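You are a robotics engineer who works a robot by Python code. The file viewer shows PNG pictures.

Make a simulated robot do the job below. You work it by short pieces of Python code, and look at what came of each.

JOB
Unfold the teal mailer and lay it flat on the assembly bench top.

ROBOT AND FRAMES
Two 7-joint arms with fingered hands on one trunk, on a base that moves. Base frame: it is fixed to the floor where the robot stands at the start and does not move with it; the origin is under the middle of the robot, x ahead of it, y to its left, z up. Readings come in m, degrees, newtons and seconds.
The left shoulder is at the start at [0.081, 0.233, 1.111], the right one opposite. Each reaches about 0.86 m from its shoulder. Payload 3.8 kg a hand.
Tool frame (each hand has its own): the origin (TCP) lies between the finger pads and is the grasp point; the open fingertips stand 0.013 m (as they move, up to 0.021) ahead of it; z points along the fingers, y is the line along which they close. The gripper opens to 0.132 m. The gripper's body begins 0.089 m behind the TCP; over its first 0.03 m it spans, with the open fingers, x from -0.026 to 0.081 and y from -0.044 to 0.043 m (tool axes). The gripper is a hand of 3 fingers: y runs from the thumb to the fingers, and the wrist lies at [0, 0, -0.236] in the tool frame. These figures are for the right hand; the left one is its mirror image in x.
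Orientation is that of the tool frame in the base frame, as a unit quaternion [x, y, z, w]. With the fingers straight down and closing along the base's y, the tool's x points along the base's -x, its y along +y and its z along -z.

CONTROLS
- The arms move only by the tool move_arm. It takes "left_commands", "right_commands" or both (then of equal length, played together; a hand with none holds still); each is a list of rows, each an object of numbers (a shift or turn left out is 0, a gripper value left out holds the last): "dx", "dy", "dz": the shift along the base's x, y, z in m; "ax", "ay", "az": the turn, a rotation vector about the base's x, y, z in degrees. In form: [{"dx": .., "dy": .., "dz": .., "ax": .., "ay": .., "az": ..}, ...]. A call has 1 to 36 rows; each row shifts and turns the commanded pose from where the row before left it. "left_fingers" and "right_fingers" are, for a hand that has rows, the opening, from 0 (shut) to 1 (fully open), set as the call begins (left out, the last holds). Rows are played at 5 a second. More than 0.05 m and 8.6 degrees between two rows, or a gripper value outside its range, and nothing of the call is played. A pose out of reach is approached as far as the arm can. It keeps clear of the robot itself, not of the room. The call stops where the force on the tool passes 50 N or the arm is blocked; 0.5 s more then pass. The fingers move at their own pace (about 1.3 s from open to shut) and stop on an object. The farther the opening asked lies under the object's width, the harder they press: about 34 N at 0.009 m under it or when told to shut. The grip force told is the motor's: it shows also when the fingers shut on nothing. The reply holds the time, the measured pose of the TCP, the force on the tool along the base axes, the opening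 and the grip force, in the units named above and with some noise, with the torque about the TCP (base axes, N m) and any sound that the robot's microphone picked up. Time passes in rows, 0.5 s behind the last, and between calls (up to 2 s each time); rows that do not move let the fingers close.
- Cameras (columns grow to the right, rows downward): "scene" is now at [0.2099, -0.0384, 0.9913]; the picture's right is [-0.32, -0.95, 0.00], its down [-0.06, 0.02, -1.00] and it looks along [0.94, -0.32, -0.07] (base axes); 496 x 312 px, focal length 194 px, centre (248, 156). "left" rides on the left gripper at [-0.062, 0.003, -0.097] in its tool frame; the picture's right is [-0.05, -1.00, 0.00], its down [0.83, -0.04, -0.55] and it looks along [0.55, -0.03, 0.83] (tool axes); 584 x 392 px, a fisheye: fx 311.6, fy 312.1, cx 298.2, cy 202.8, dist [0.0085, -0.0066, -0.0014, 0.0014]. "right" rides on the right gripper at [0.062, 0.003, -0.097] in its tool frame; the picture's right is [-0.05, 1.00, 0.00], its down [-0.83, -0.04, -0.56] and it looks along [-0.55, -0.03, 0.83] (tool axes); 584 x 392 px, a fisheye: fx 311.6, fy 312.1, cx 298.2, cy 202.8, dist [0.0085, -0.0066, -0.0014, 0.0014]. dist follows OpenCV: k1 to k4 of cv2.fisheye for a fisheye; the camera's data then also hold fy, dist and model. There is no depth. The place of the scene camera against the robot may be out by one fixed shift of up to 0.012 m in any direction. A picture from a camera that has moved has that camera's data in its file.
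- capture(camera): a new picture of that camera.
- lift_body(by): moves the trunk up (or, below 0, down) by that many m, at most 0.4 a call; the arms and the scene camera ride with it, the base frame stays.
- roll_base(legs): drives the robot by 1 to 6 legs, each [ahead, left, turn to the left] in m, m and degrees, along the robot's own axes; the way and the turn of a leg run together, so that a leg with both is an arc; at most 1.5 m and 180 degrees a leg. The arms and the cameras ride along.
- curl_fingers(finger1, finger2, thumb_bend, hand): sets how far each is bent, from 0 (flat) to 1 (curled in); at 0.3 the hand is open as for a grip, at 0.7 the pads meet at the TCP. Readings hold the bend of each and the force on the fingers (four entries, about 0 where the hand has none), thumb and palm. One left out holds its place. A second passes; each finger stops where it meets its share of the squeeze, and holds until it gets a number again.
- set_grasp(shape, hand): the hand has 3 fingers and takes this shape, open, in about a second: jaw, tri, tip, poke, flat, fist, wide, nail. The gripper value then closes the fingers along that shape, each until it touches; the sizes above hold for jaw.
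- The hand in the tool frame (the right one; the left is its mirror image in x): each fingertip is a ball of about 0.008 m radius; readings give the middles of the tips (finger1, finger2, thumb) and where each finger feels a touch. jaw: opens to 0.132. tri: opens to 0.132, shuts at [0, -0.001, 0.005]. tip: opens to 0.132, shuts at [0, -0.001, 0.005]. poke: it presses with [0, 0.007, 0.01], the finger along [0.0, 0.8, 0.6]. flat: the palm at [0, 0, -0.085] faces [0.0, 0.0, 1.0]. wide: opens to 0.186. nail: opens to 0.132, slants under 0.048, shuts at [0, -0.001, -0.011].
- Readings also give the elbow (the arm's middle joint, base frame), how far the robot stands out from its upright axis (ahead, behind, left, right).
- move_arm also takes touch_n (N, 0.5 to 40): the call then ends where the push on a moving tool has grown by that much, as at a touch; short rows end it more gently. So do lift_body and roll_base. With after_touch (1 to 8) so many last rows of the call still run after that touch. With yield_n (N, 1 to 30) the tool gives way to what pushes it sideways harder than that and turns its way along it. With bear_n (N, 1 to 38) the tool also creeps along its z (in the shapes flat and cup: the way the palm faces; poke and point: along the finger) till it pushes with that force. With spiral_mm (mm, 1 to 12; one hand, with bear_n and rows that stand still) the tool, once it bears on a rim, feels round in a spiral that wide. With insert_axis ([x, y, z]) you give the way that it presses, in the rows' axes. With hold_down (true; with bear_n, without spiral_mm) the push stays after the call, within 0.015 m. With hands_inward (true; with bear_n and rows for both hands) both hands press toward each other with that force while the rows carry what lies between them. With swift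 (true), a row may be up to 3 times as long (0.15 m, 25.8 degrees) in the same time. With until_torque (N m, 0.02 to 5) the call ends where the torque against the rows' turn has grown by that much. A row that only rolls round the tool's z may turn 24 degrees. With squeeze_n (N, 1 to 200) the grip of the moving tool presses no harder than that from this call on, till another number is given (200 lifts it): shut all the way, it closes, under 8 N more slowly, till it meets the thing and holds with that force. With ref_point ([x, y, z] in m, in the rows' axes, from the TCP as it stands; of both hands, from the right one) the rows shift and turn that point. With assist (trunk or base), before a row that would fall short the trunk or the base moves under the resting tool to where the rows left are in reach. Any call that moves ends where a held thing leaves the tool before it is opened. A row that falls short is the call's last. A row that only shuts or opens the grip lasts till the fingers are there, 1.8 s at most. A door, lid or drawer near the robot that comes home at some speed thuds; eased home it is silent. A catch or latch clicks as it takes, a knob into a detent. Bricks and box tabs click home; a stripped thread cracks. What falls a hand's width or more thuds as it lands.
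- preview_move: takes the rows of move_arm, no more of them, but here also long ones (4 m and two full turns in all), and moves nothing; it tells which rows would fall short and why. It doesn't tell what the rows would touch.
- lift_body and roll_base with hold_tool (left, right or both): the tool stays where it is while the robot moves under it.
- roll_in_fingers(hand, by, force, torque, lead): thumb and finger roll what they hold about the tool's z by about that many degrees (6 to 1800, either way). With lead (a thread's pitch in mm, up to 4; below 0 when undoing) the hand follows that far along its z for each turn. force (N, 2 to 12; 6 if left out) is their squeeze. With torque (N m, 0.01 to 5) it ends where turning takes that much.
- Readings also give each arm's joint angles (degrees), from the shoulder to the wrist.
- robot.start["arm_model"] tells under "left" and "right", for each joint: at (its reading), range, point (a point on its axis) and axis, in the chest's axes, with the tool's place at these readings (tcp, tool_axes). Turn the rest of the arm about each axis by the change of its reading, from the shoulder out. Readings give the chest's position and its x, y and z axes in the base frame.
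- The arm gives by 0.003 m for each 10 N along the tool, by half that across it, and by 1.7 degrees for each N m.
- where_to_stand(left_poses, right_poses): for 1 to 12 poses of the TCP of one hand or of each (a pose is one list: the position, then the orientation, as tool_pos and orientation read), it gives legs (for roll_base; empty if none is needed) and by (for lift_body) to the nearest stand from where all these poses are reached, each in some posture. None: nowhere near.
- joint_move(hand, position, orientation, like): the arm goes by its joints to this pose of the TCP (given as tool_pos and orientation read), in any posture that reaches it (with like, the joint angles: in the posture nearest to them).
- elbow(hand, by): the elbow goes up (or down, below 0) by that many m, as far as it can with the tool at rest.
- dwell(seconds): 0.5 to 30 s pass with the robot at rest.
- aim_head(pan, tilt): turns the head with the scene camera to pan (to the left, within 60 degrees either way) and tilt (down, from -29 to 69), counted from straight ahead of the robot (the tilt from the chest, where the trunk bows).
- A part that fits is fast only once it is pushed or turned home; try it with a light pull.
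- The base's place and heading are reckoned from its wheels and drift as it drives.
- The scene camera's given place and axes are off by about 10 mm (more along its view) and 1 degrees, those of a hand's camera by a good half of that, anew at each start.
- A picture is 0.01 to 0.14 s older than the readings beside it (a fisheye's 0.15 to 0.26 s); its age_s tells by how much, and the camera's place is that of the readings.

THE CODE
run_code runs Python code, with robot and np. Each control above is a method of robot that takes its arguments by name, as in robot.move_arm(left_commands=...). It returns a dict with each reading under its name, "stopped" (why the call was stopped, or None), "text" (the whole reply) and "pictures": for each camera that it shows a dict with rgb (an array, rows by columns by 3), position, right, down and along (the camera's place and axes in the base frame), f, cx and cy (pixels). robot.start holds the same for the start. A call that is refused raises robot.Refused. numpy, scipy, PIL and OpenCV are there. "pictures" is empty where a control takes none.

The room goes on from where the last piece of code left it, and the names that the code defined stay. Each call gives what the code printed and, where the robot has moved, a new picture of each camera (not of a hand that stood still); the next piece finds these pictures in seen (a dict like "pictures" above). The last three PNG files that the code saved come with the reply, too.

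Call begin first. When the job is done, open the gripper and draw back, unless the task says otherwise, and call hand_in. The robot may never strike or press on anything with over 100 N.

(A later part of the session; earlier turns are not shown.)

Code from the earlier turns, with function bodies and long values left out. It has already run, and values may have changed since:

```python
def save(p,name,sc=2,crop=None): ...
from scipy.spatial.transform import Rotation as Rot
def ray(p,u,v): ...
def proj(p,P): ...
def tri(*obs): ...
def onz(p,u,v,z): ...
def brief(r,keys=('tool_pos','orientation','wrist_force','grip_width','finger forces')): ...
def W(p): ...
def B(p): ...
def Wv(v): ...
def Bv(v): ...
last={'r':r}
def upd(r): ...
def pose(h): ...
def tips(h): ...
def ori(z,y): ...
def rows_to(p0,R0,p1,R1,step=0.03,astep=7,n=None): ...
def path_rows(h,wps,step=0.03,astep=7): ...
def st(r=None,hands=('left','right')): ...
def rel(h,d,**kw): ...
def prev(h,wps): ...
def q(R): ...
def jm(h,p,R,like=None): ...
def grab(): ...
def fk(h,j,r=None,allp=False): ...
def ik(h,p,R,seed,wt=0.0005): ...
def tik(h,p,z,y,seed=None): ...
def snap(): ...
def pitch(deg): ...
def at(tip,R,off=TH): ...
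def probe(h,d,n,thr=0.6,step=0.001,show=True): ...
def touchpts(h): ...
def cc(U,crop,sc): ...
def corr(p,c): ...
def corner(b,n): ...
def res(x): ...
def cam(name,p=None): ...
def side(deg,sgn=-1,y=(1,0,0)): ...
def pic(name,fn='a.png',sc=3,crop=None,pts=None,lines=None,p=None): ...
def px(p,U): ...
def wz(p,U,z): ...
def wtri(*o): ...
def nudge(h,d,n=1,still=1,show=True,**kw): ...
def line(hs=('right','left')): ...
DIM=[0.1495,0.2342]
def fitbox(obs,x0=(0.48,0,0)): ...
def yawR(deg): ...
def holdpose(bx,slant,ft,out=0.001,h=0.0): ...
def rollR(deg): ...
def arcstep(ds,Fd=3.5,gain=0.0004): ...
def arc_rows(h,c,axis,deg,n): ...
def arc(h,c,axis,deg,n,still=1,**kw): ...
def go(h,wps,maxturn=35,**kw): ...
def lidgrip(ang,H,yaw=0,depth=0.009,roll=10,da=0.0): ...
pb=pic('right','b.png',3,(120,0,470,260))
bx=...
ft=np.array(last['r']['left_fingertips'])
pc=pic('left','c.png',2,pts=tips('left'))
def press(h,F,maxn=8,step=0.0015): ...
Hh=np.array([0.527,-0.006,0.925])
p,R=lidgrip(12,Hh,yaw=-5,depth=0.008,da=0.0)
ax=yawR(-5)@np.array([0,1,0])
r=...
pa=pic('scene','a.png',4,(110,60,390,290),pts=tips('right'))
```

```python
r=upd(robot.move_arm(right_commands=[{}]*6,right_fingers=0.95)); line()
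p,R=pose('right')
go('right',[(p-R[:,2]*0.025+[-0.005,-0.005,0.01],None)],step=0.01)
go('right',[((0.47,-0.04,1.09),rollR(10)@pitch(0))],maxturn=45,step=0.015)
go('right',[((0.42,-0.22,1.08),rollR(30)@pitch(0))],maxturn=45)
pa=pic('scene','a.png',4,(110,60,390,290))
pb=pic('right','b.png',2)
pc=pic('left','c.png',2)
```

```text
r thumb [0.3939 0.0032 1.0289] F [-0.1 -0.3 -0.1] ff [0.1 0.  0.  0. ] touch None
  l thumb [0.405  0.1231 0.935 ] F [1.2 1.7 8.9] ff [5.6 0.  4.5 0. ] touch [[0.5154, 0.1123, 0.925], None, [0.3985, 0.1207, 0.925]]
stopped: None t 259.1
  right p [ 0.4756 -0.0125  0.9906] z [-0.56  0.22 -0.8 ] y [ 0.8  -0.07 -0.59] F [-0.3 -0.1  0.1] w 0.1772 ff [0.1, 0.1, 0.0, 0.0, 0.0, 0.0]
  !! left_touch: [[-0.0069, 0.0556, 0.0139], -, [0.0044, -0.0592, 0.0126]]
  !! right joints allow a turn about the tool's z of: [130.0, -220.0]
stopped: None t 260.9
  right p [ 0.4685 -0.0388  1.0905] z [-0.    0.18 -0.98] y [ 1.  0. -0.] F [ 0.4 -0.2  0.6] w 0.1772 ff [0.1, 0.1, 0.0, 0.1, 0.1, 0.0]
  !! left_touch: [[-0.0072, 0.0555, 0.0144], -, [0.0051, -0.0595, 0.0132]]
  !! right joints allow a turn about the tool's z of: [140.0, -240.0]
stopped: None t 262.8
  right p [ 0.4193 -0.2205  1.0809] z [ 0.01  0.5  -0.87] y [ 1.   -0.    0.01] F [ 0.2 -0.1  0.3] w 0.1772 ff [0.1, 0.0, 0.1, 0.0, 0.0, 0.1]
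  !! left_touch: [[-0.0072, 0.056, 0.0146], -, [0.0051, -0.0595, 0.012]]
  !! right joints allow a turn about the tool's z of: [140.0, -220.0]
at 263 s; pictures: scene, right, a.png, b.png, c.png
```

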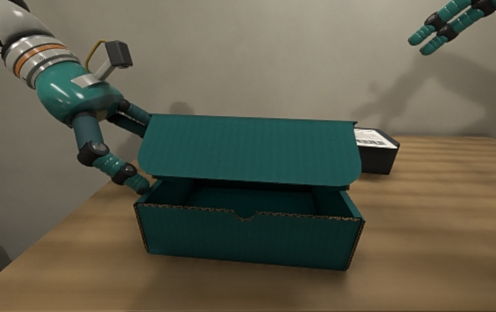

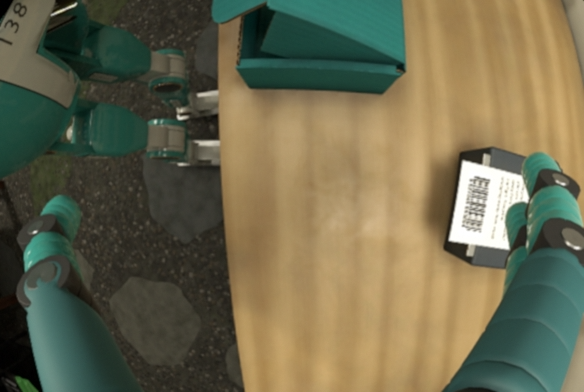

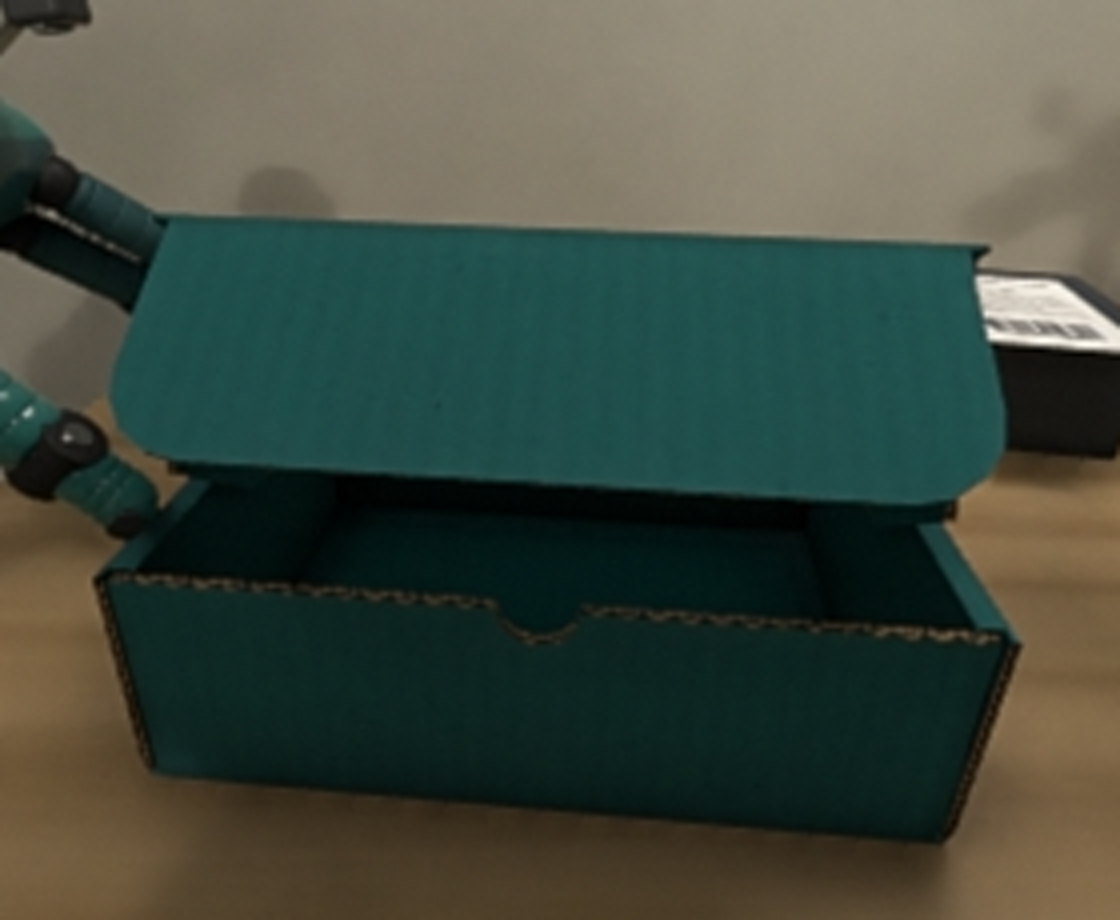

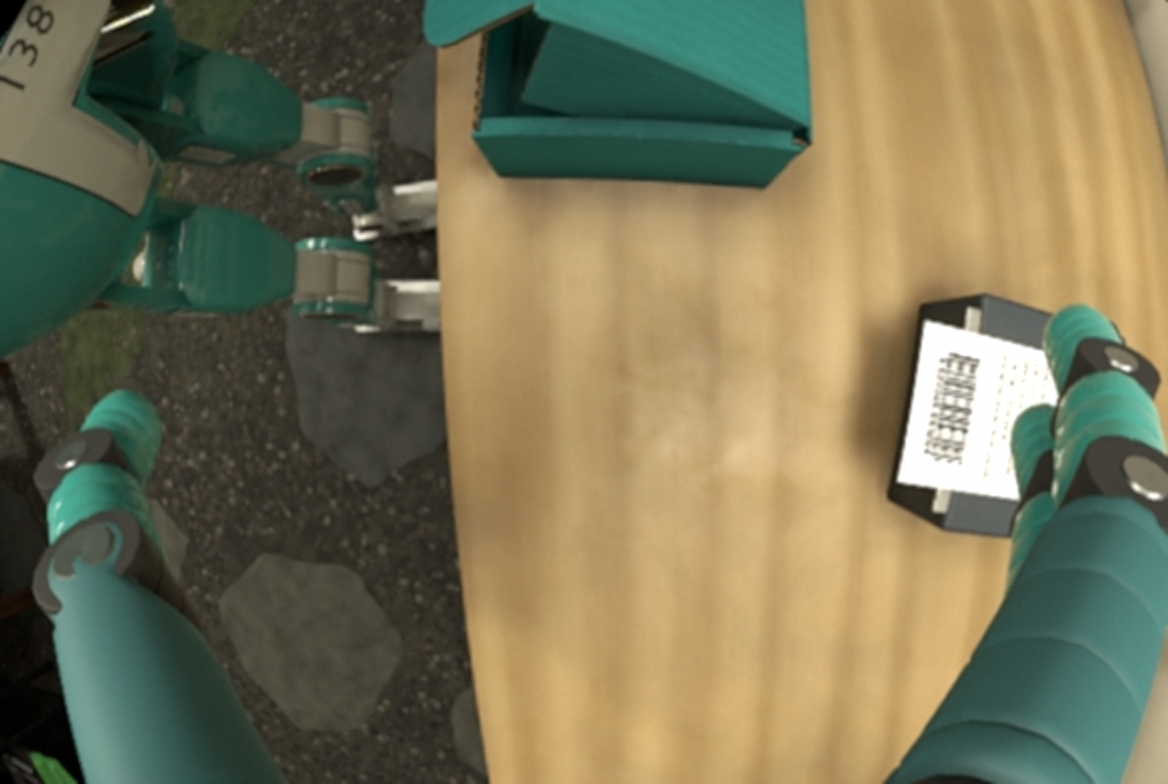

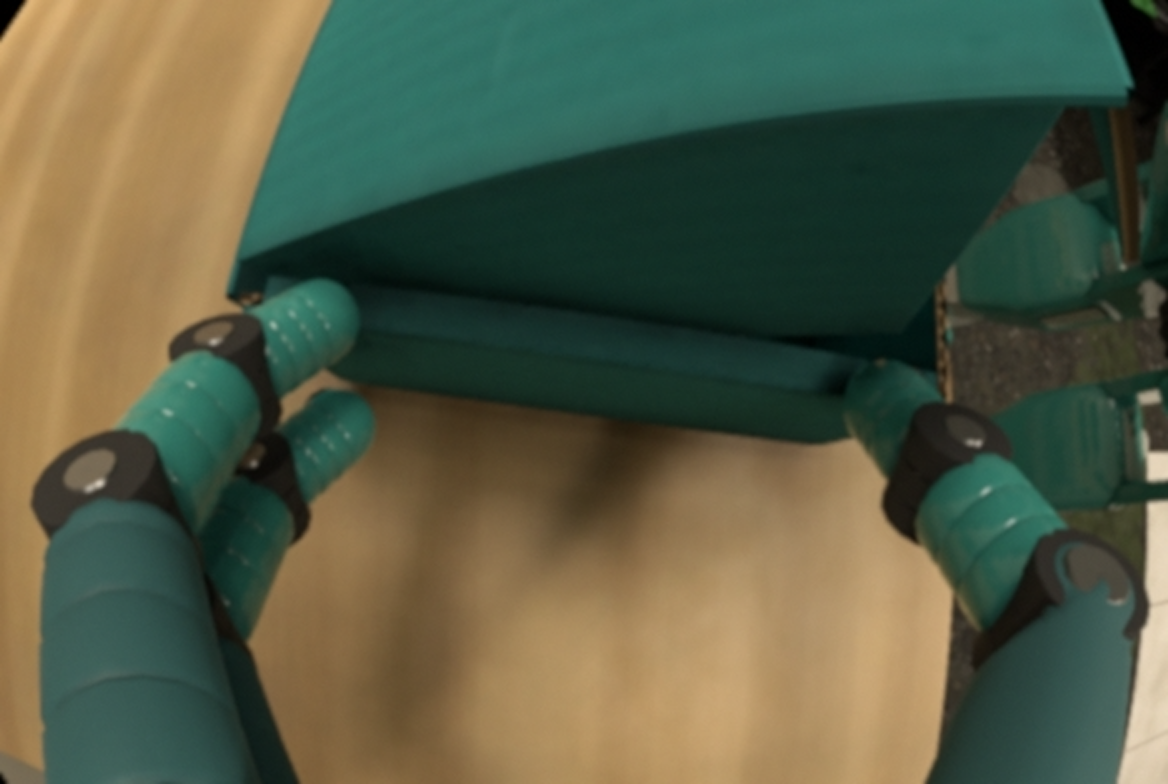

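```python
print('lid corner R',wtri((pa,(989,247)),(pb,(535,8))))
print('tuck tip',wtri((pa,(1000,470)),(pb,(430,40))))
print('dust tip',wtri((pa,(955,517)),(pb,(522,102))))
print('hinge',wz(pb,(808,128),0.924))
upd(robot.set_grasp(shape='jaw',hand='right'))
YB=yawR(-5)
def dirv(ang): 
    t=np.radians(ang); return YB@np.array([-np.cos(t),0,np.sin(t)])
LL=YB@np.array([0,1,0.])
def tuckR(tang): return ori(LL,dirv(tang+90))
j=tik('right',(0.375,-0.2,0.995),LL,dirv(48),seed=last['r']['right_joint angles'])
j=tik('right',(0.375,-0.08,0.995),LL,dirv(48),seed=j)
j=tik('right',(0.45,-0.085,1.06),LL,dirv(130),seed=j)
j=tik('right',(0.50,-0.09,1.09),LL,dirv(200),seed=j)
prev('right',[((0.40,-0.22,1.03),ori(LL,dirv(130))),((0.375,-0.2,0.995),tuckR(-42)),((0.375,-0.08,0.995),None),((0.45,-0.085,1.06),tuckR(40)),((0.50,-0.09,1.09),tuckR(110))])
```

```text
lid corner R (array([ 0.4028, -0.0994,  1.0128]), [0.0014, 0.0014])
tuck tip (array([ 0.3571, -0.0865,  0.9779]), [0.0017, 0.0017])
dust tip (array([ 0.3897, -0.1021,  0.9434]), [0.0002, 0.0002])
hinge [ 0.5201 -0.1087  0.924 ]
right (0.375, -0.2, 0.995) [0.0872 0.9962 0.    ] [-0.6666  0.0583  0.7431] j [  12.   35.   11.  103.  124.  -83. -112.] err 0.000 0.0 margin 32 elbow [ 0.07 -0.43  0.92] wrist [ 0.35 -0.44  1.  ]
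right (0.375, -0.08, 0.995) [0.0872 0.9962 0.    ] [-0.6666  0.0583  0.7431] j [  15.   27.   -2.  113.  111.  -70. -105.] err 0.000 0.0 margin 31 elbow [ 0.08 -0.38  0.89] wrist [ 0.35 -0.32  0.99]
right (0.45, -0.085, 1.06) [0.0872 0.9962 0.    ] [ 0.6403 -0.056   0.766 ] j [ 31.  31.  -1. 102. 113. -70. -17.] err 0.000 0.0 margin 42 elbow [ 0.17 -0.39  0.93] wrist [ 0.43 -0.32  1.06]
right (0.5, -0.09, 1.09) [0.0872 0.9962 0.    ] [ 0.9361 -0.0819 -0.342 ] j [ 41.  31.  -1.  92. 114. -73.  52.] err 0.000 0.0 margin 42 elbow [ 0.22 -0.38  0.96] wrist [ 0.48 -0.33  1.09]
every row is in reach
right fingertips at the last pose, as now bent (base frame): [[0.749, -0.421, 1.074], [0.741, -0.418, 1.052], [0.609, -0.38, 1.115]]
at 264 s; pictures: scene, right
```

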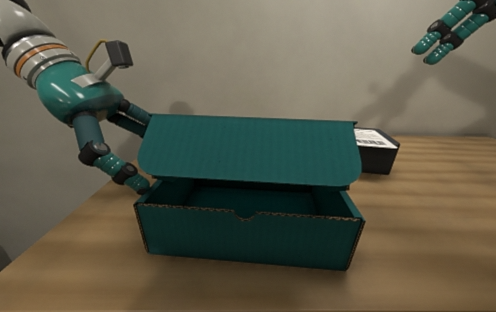

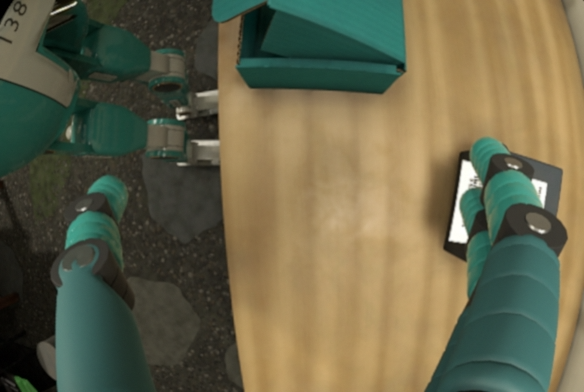

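```python
g=np.array([0.4028,-0.0994,1.0115])+dirv(-40)*0.036
go('right',[((0.40,-0.22,1.04),ori(LL,dirv(130)))],maxturn=80,fingers=0.24)
go('right',[(g-LL*0.04,tuckR(-40))],maxturn=90,step=0.02)
print(last['r']['right_joint angles'],W(last['r']['right_elbow']),tips('right'))
pa=pic('scene','a.png',4,(200,60,496,290),pts=tips('right'))
pb=pic('right','b.png',2,pts=tips('right'))
```

```text
stopped: None t 266.5
  right p [ 0.4012 -0.2216  1.0405] z [0.08 1.   0.  ] y [ 0.64 -0.06  0.76] F [-0.7  0.4  0.2] w 0.0317 ff [0.1, 0.0, 0.0, 0.0, 0.0, 0.1]
  !! left_touch: [[-0.0083, 0.0565, 0.0146], -, [0.0044, -0.0598, 0.0125]]
  !! right joints allow a turn about the tool's z of: [220.0, -160.0]
stopped: None t 269.4
  right p [ 0.3718 -0.1338  0.9892] z [ 0.09  1.   -0.  ] y [-0.64  0.06  0.76] F [-1.2 -0.3  1.3] w 0.0317 ff [0.1, 0.1, 0.0, 0.0, 0.1, 0.1]
  !! left_touch: [[-0.0067, 0.0561, 0.0146], -, [0.0049, -0.061, 0.0124]]
  !! right joints allow a turn about the tool's z of: [310.0, -70.0]
[12.5, 39.5, -2.2, 109.0, 124.4, -68.1, -112.4] [ 0.0696 -0.4411  0.9273] [[ 0.3481 -0.1271  0.9993]
 [ 0.3663 -0.1279  1.0151]
 [ 0.3876 -0.1309  0.9701]]
at 269 s; pictures: scene, right, a.png, b.png
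```

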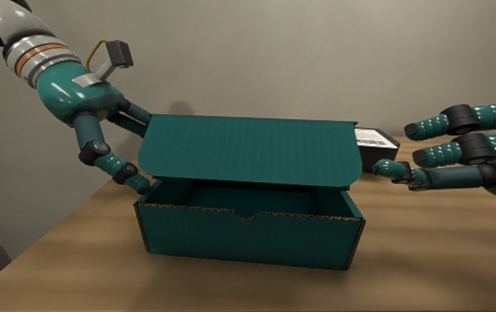

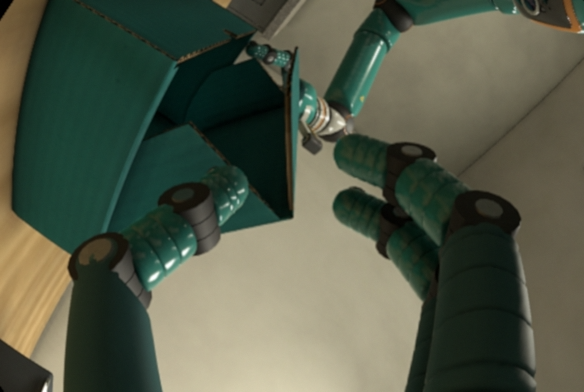

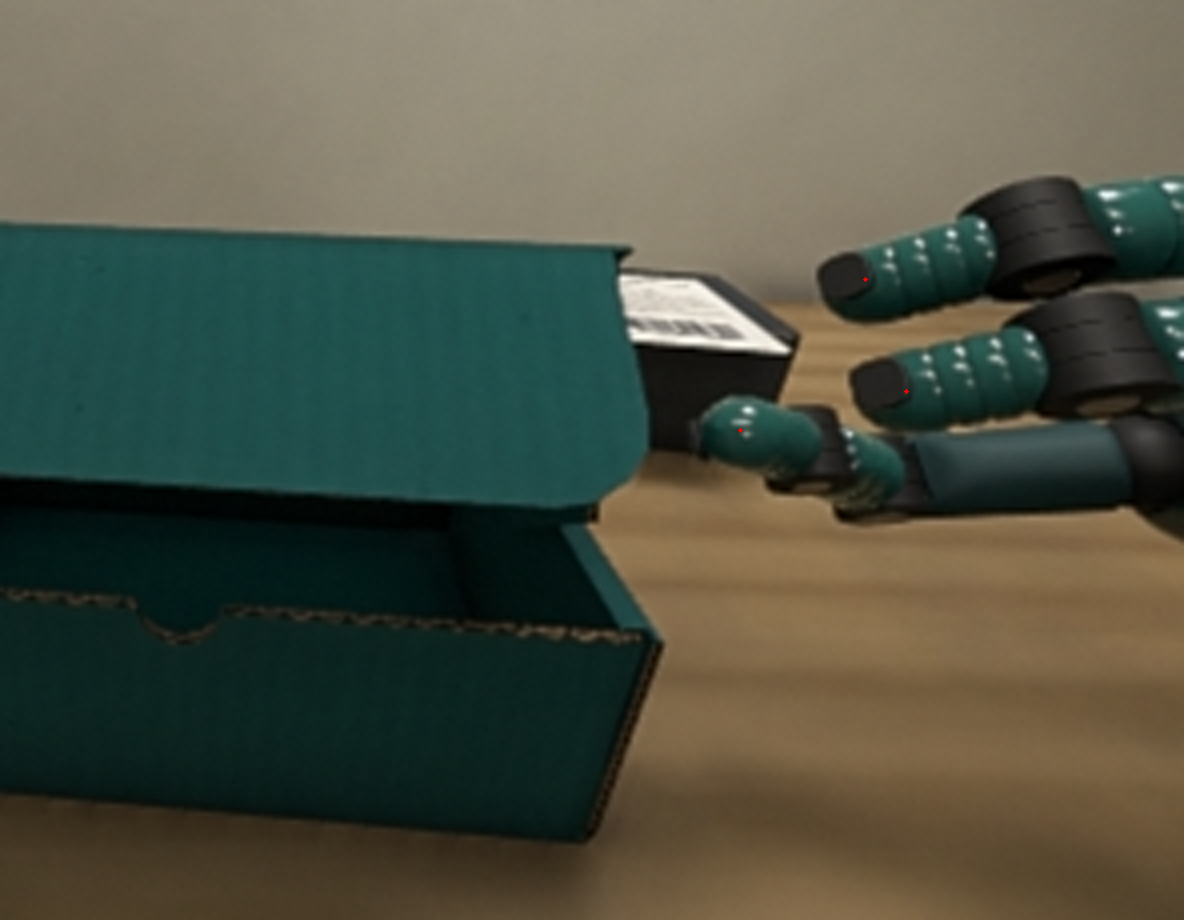

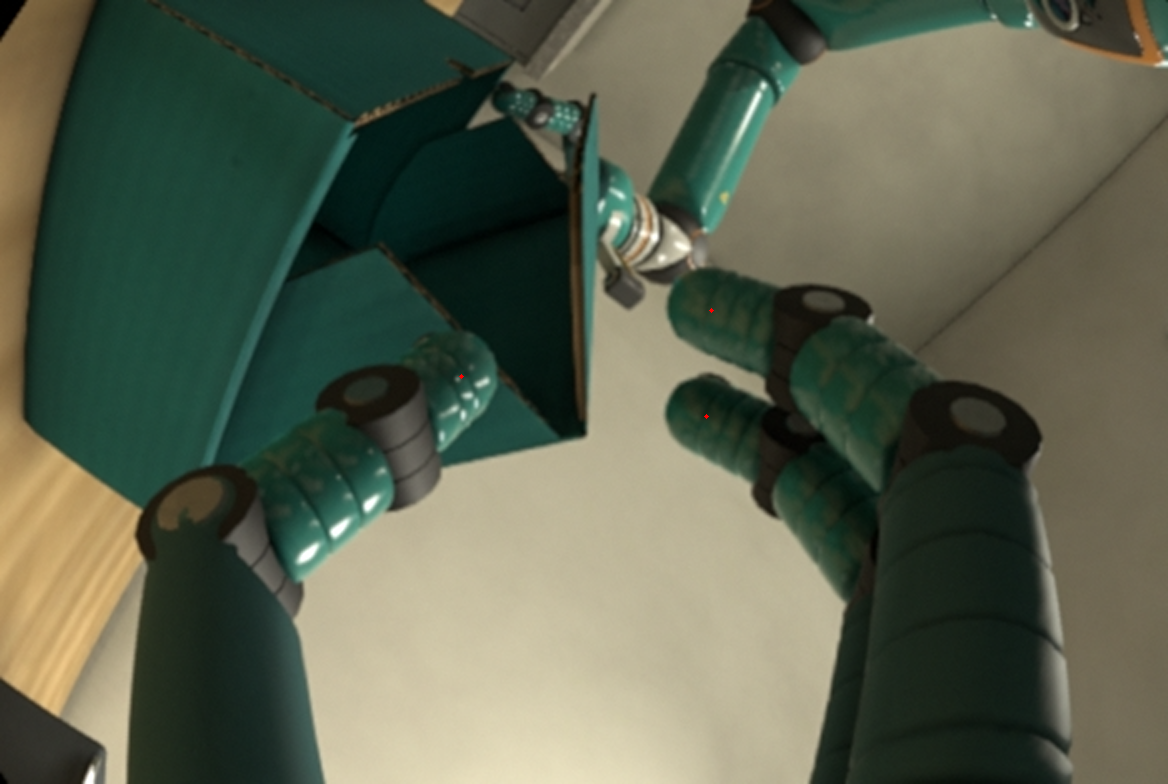

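```python
g=np.array([0.4028,-0.0994,1.0115])+dirv(-40)*0.040
r=upd(robot.move_arm(right_commands=[{}]*3,right_fingers=0.15))
go('right',[(g-LL*0.02+dirv(50)*0.004,tuckR(-40)),(g+LL*0.016+dirv(50)*0.004,None)],step=0.005)
line()
pb=pic('right','b.png',2,pts=tips('right'))
r=upd(robot.move_arm(right_commands=[{}]*6,right_fingers=0.0,squeeze_n=8)); line(); print(r['right_grip_width'],tips('right'))
```

```text
stopped: None t 273.8
  right p [ 0.3714 -0.0823  0.988 ] z [0.09 1.   0.01] y [-0.64  0.05  0.76] F [-2.1 -1.8  1. ] w 0.0194 ff [0.0, 0.0, 0.0, 0.0, 2.3, 0.0]
  !! left_touch: [[-0.0073, 0.0561, 0.0142], -, [0.0056, -0.0604, 0.0129]]
  !! right_touch: [-, -, [-0.0046, -0.0369, -0.0126]]
  !! right joints allow a turn about the tool's z of: [310.0, -70.0]
  r thumb [ 0.3838 -0.0794  0.975 ] F [-2.1 -1.8  1. ] ff [0.  0.  2.3 0. ] touch [None, None, [0.3976, -0.097, 0.9627]]
  l thumb [0.4061 0.123  0.9322] F [ 1.3  1.  10.1] ff [6.  0.  4.6 0. ] touch [[0.5161, 0.1115, 0.9229], None, [0.3993, 0.1212, 0.9227]]
  r thumb [ 0.3775 -0.0776  0.9808] F [-0.7  0.8 -0.3] ff [3.5 1.8 7.9 0. ] touch [[0.3623, -0.0757, 0.9805], [0.382, -0.0783, 0.9941], [0.3758, -0.0779, 0.9859]]
  l thumb [0.4064 0.1231 0.9324] F [0.9 2.5 9.7] ff [6.8 0.  4.5 0.1] touch [[0.5163, 0.1118, 0.9238], None, [0.4002, 0.1205, 0.9226]]
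0.0016 [[ 0.3588 -0.0753  0.9858]
 [ 0.3786 -0.0792  1.    ]
 [ 0.3775 -0.0776  0.9808]]
at 276 s; pictures: scene, right, b.png
```

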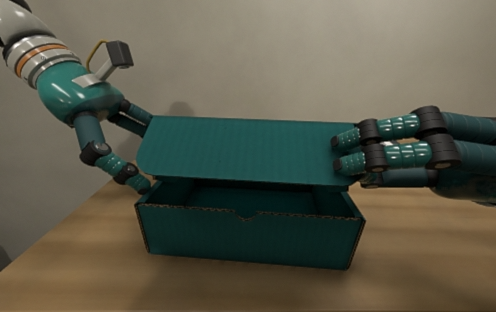

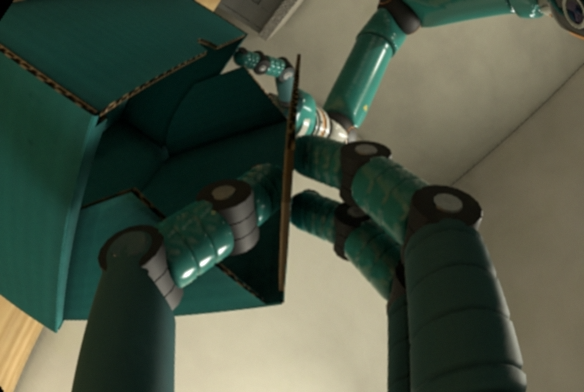

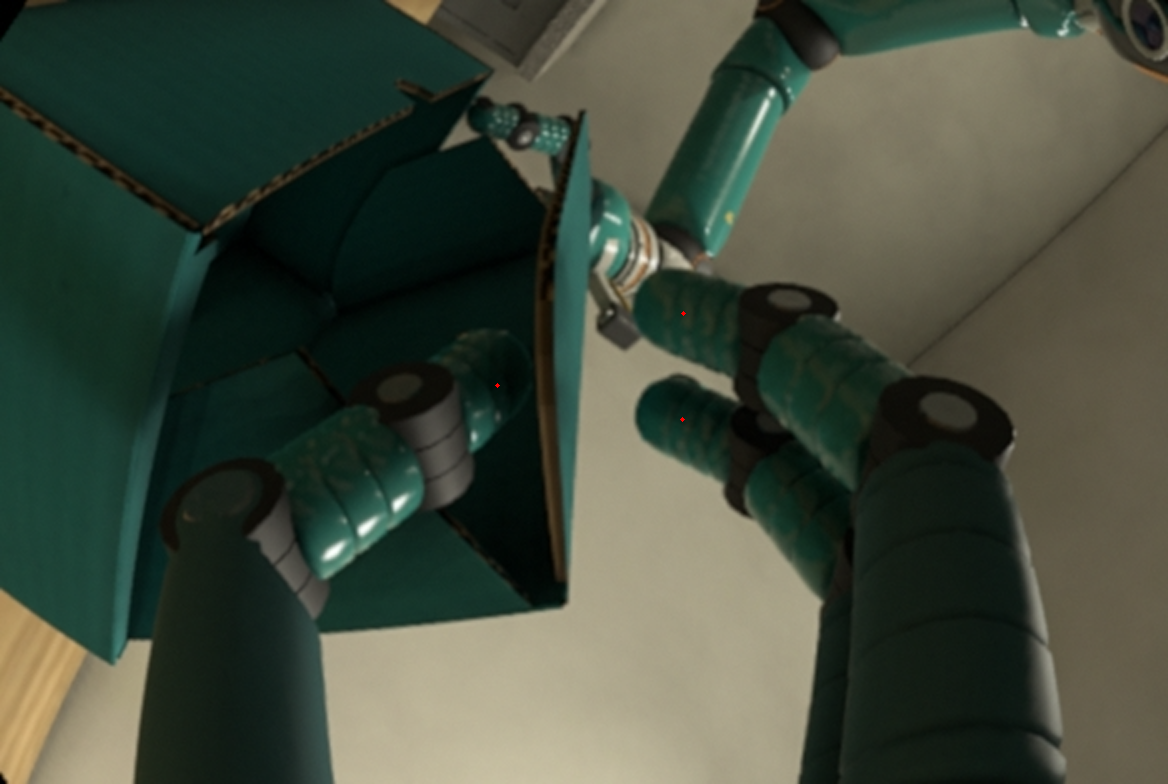

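```python
H0=np.array([0.521,-0.0995,0.923]); 
def rotm(axis,deg): return Rot.from_rotvec(np.array(axis)/np.linalg.norm(axis)*np.radians(deg)).as_matrix()
C0=np.array([0.4028,-0.0994,1.0105]); G0=pose('right')
def link(dl,dt):
    p,R=G0; Q=rotm(LL,dt); p=C0+Q@(p-C0);R=Q@R
    Q=rotm(LL,dl); return H0+Q@(p-H0),Q@R
def linkgo(a,b,n):
    wps=[link(a[0]+(b[0]-a[0])*(i+1)/n,a[1]+(b[1]-a[1])*(i+1)/n) for i in range(n)]
    rows=path_rows('right',wps,step=0.02,astep=8)+[{}]*2
    r=upd(robot.move_arm(right_commands=rows))
    print(b,'F',Wv(r['right_wrist_force']).round(1),'M',Wv(r['right_moment']).round(2),'ff',r['right_finger forces'],'L',Wv(r['left_wrist_force']).round(1),r['stopped'] or '', 'SHORT' if 'short' in r['text'] else '')
    return r
S_=[(0,0),(5,12),(10,25),(17,40),(25,55)]
for a,b in zip(S_,S_[1:]):
    r=linkgo(a,b,4)
    if np.linalg.norm(r['right_wrist_force'])>6: break
pa=pic('scene','a.png',2)
pb=pic('right','b.png',2)
```

```text
(5, 12) F [0.6 0.3 0. ] M [-0.02  0.04 -0.01] ff [3.1, 2.6, 0.0, 0.0, 7.1, 0.1] L [ 1.4  1.4 10.4]  
(10, 25) F [ 1.  -0.3 -1.2] M [-0.05 -0.01 -0.02] ff [2.3, 3.6, 0.0, 0.0, 7.4, 0.0] L [-0.9  3.1  9.4]  
(17, 40) F [ 1.7  2.4 -1.7] M [ 0.01 -0.05 -0.04] ff [1.9, 3.1, 0.0, 0.1, 7.2, 0.0] L [ 0.1  1.5 10.6]  
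(25, 55) F [ 1.6  0.4 -1.5] M [ 0.02 -0.08 -0.01] ff [1.1, 5.1, 0.0, 0.0, 7.0, 0.1] L [-0.   0.5 10.1]
at 282 s; pictures: scene, right, a.png, b.png
```

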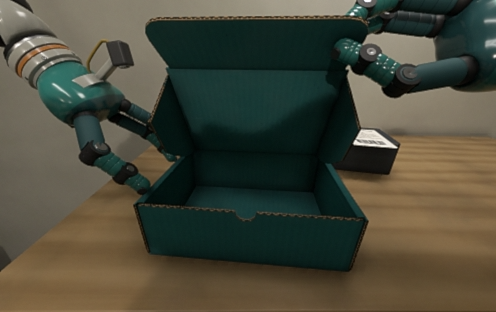

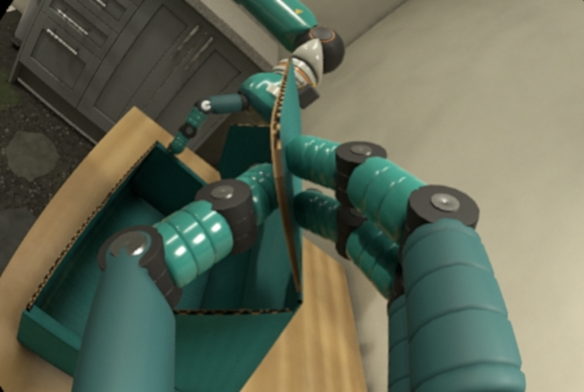

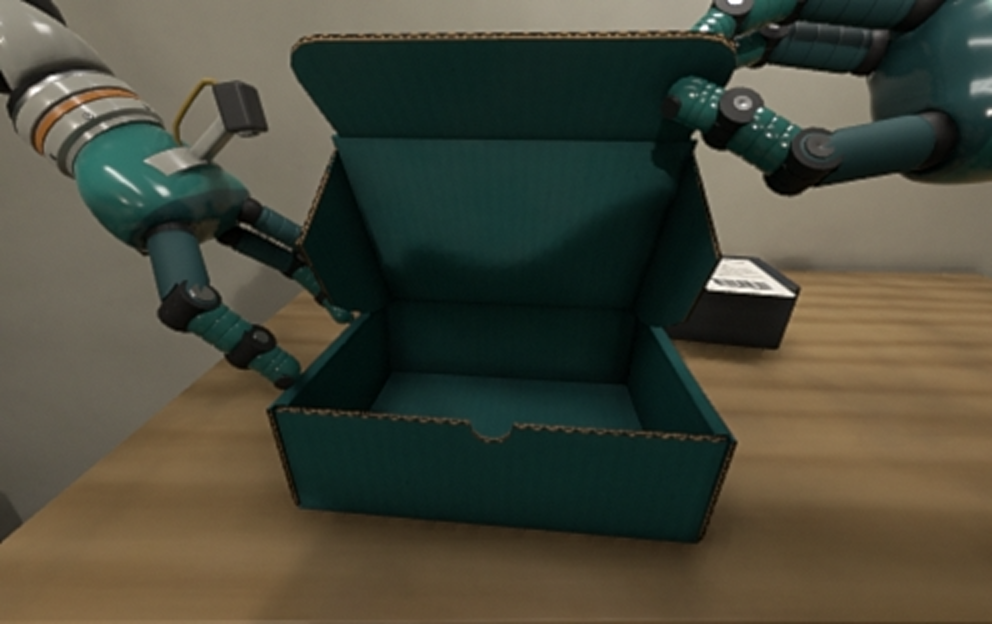

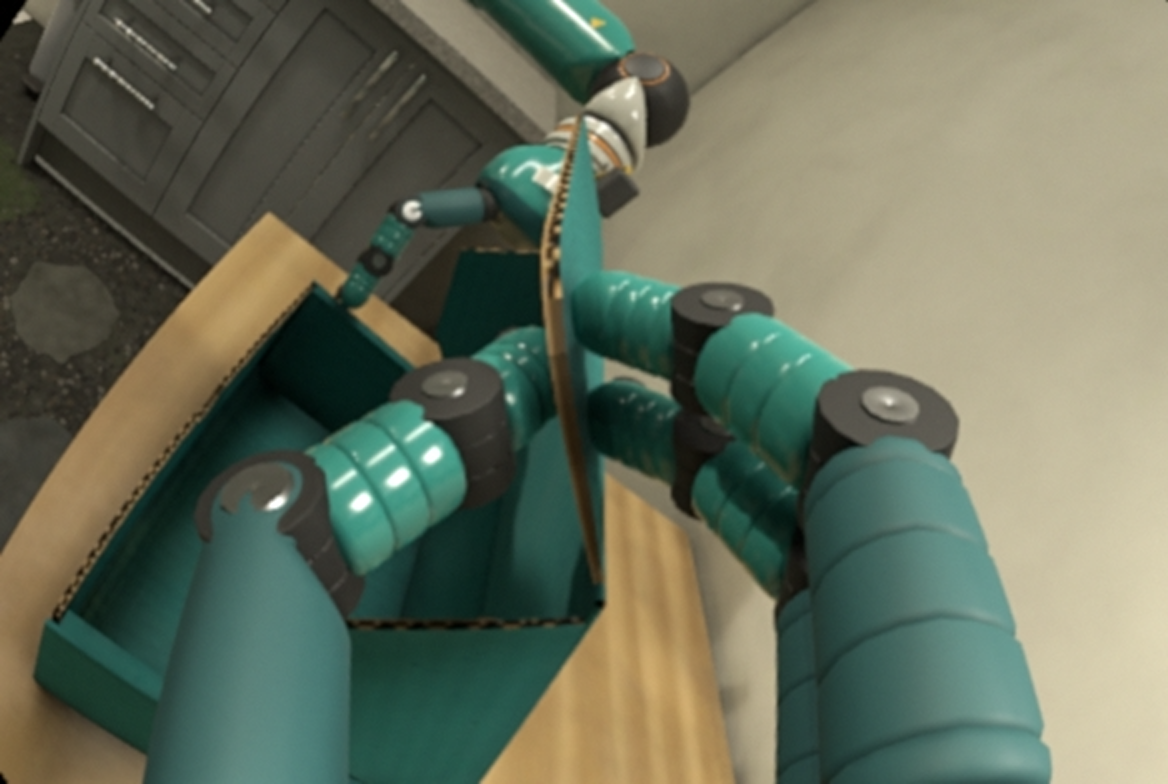

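```python
r=upd(robot.move_arm(right_commands=[{}]*2,right_fingers=0.0,squeeze_n=12))
S_=[(25,55),(31,70),(37,85),(42,98)]
for a,b in zip(S_,S_[1:]):
    r=linkgo(a,b,4)
    if np.linalg.norm(r['right_wrist_force'])>6: break
upd(robot.aim_head(pan=0,tilt=12))
pb0=pic('right','a.png',2)
r=upd(robot.move_arm(right_commands=[{}]*6,right_fingers=0.4)); line()
pb=pic('right','b.png',2)
```

```text
(31, 70) F [-0.8 -0.2  2. ] M [-0.01 -0.08 -0.06] ff [2.7, 8.4, 0.0, 0.0, 10.8, 0.1] L [-0.1  0.6  9.9]  
(37, 85) F [-0.9 -0.5  5.7] M [-0.01 -0.07 -0.01] ff [2.7, 8.7, 0.0, 0.1, 11.0, 0.0] L [-0.2 -0.  10.4]  
(42, 98) F [-1.1 -1.6  3.5] M [ 0.02 -0.08 -0.03] ff [3.0, 6.8, 0.0, 0.0, 10.9, 0.0] L [0.4 0.4 8.9]  
  r thumb [ 0.4694 -0.087   1.1135] F [0.5 0.5 0. ] ff [0.1 0.  0.1 0. ] touch None
  l thumb [0.4049 0.1202 0.9334] F [0.3 1.1 9.9] ff [10.8  0.   4.   0. ] touch [[0.5147, 0.1079, 0.9236], None, [0.3974, 0.118, 0.9241]]
at 291 s; pictures: scene, right, a.png, b.png
```

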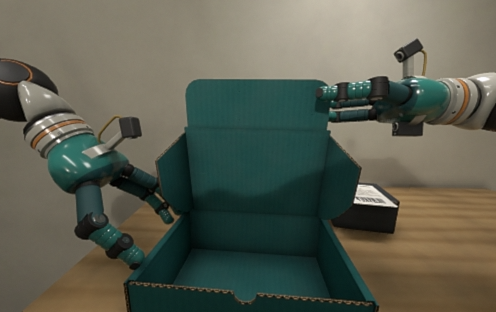

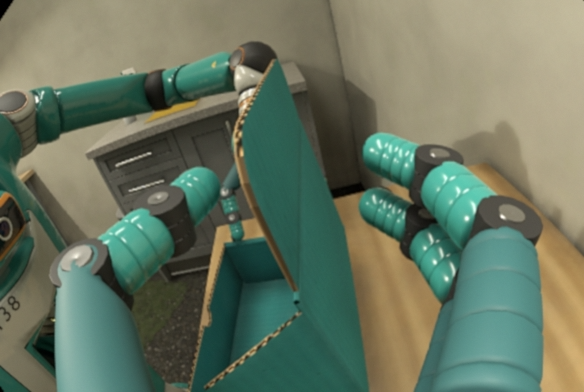

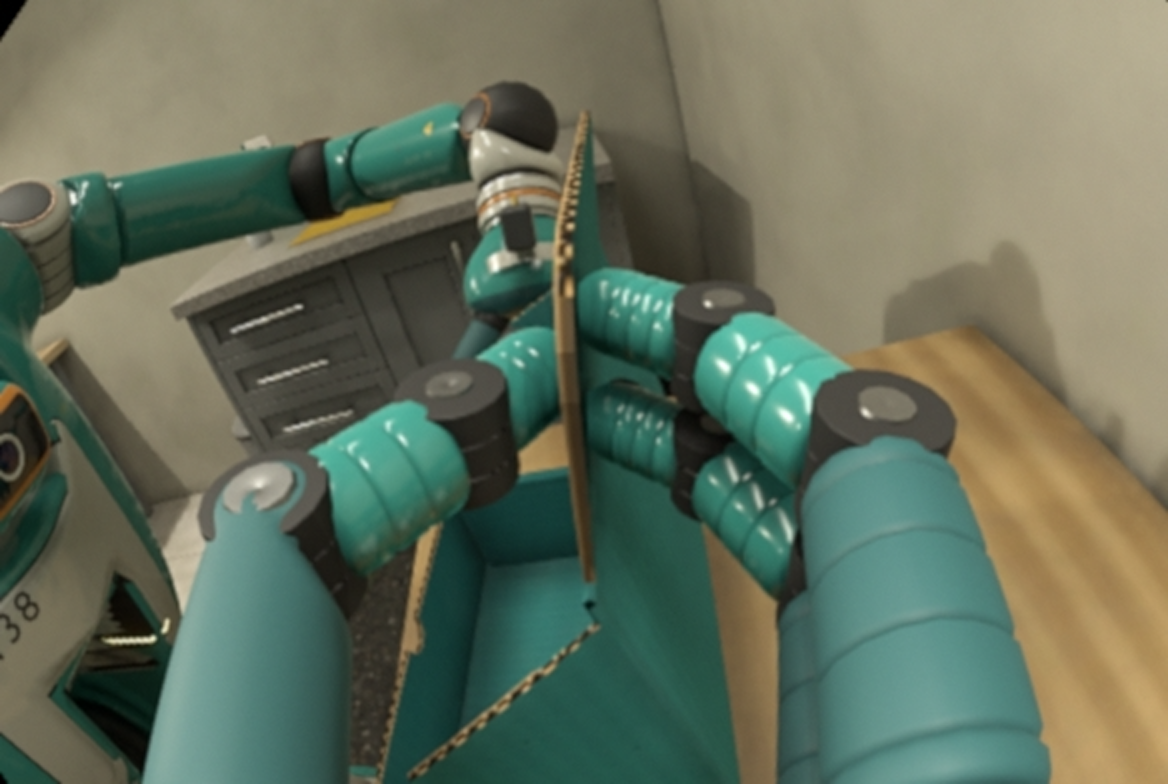

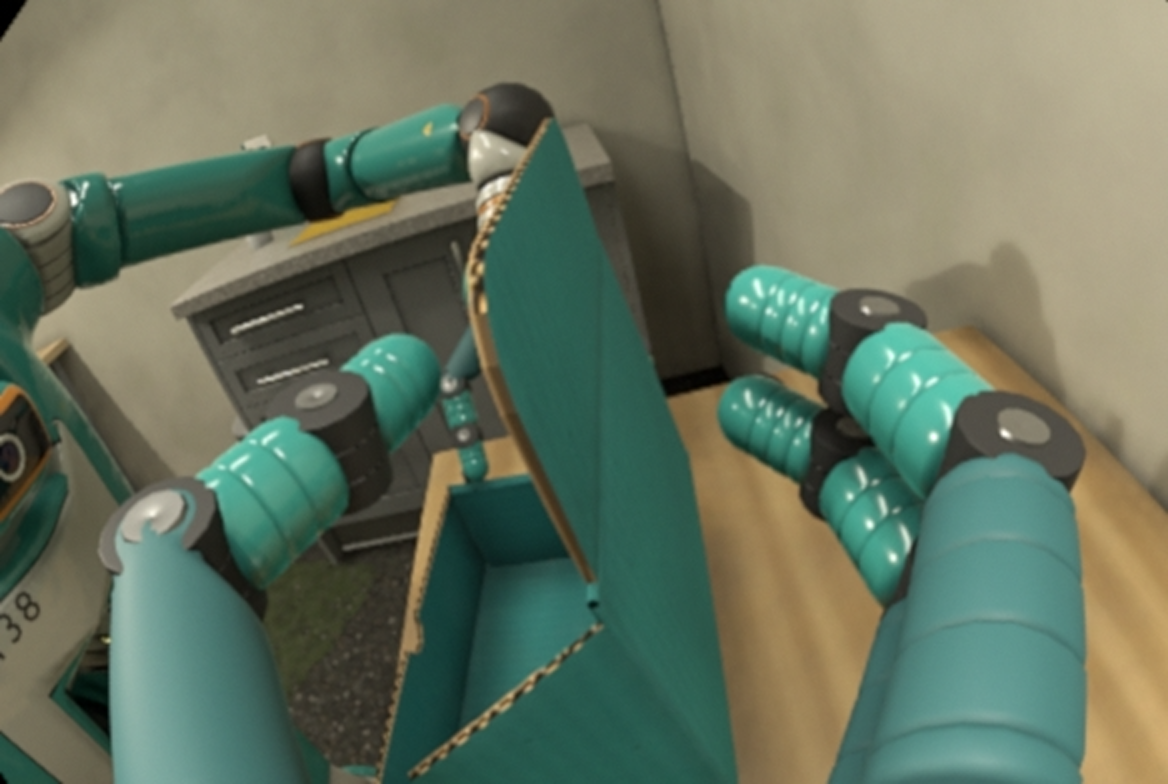

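```python
def onplane(p,U,P0,n):
    o,d=ray(p,*px(p,U));o=W(o);d=Wv(d);n=np.array(n,float);return o+d*((np.array(P0)-o)@n)/(d@n)
def ang2(P,Q):
    d=YB.T@(Q-P);return round(np.degrees(np.arctan2(d[2],-d[0])),1),round(np.hypot(d[0],d[2]),4)
pa=pic('scene','a.png',4,(110,60,390,312))
E=np.array([0.40,-0.096,1])
for p,U in[(pb0,[(590,590),(562,340)]),(pb,[(590,585),(497,385)])]:
    P=[onplane(p,u,E,LL) for u in U];print(P,ang2(*P))
print('lid',ang2(H0,onplane(pb,(600,610),E-[0,.004,0],LL)))
print('tuck far end',wtri((pa,(350,80)),(pb,(549,120))))
```

```text
[array([ 0.4913, -0.104 ,  1.0621]), array([ 0.5009, -0.1048,  1.121 ])] (np.float64(99.2), np.float64(0.0596))
[array([ 0.493 , -0.1041,  1.0651]), array([ 0.4897, -0.1039,  1.1168])] (np.float64(86.4), np.float64(0.0517))
lid (np.float64(79.3), np.float64(0.1407))
tuck far end (array([0.5052, 0.0751, 1.1331]), [0.0014, 0.0014])
at 291 s; pictures: a.png
```

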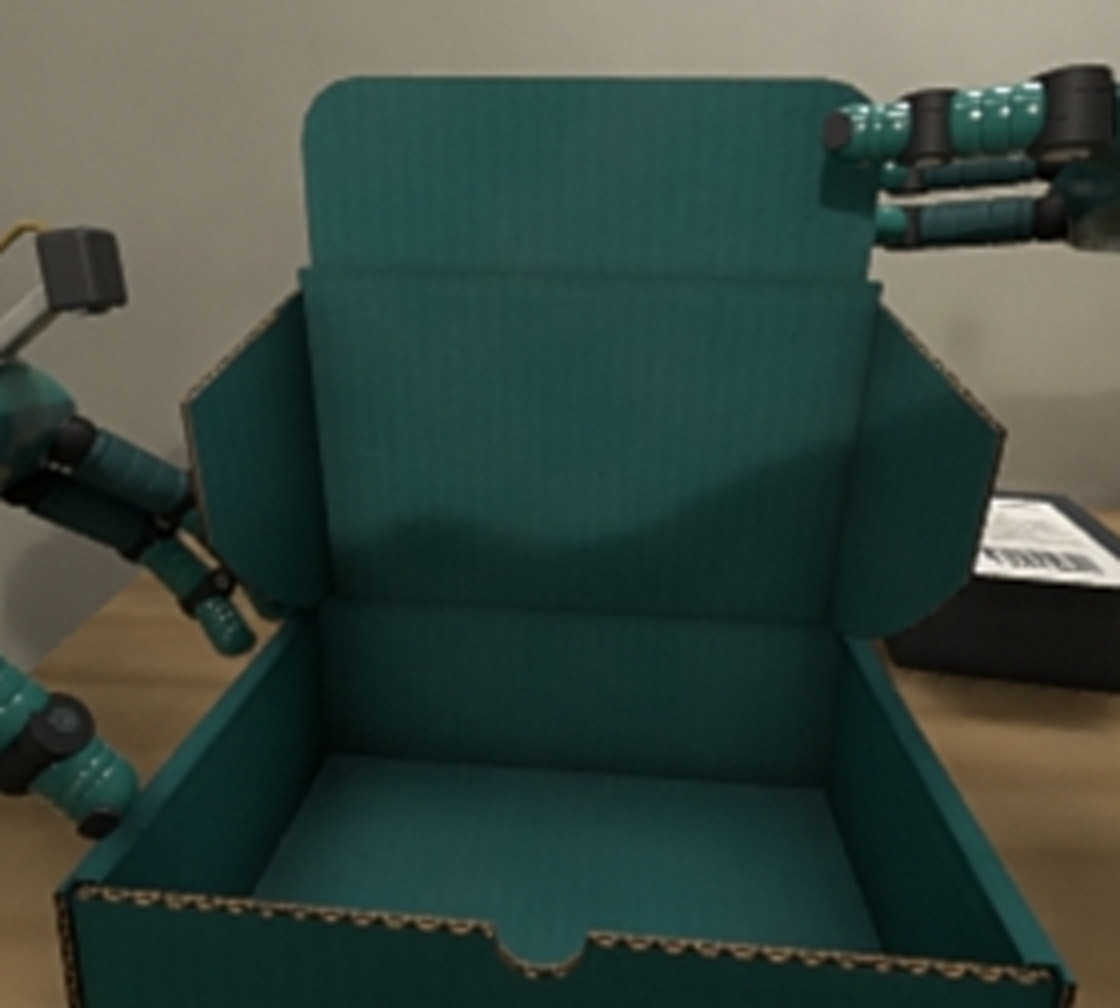

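```python
rel('right',-LL*0.06,step=0.015,quiet=True)
nudge('left',(0,0,0.005),n=2,show=False)
nudge('left',(-0.004,0.02,0.006),n=4,show=False)
rel('left',(0,0.04,0.03),step=0.015)
go('right',[((0.42,-0.16,1.08),ori((0,0.6,-0.8),(1,0,0)))],maxturn=70)
go('right',[((0.405,0.0,0.99),ori((0.1,0.5,-0.85),(1,0,0)))],fingers=0.5,step=0.02)
upd(robot.aim_head(pan=0,tilt=25))
pa=pic('scene','a.png',4,(110,20,390,290))
pb=pic('right','b.png',2)
pc=pic('left','c.png',2)
```

```text
stopped: None t 296.0
  left p [0.4538 0.1842 0.97  ] z [-0.05 -0.67 -0.74] y [ 1.    0.   -0.07] F [-0.4 -1.   0.7] w 0.0904 ff [0.0, 0.0, 0.0, 0.0, 0.1, 0.0]
  !! left joints allow a turn about the tool's z of: [30.0, -360.0]
stopped: None t 298.0
  right p [ 0.4182 -0.1599  1.0797] z [-0.   0.6 -0.8] y [1.   0.01 0.  ] F [ 0.1 -0.1  0. ] w 0.0543 ff [0.0, 0.1, 0.0, 0.1, 0.0, 0.0]
  !! right joints allow a turn about the tool's z of: [130.0, -230.0]
stopped: None t 300.5
  right p [ 0.4068 -0.0017  0.9912] z [ 0.11  0.51 -0.86] y [ 0.99 -0.06  0.09] F [-1.3 -3.   3.9] w 0.0663 ff [3.9, 5.3, 0.1, 0.1, 0.0, 0.1]
  !! left_touch: [[-0.0159, 0.0568, 0.014], -, -]
  !! right_touch: [[0.0048, 0.0531, -0.02], [-0.0047, 0.057, -0.011], -]
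  !! right joints allow a turn about the tool's z of: [90.0, -250.0]
at 302 s; pictures: scene, right, left, a.png, b.png, c.png
```

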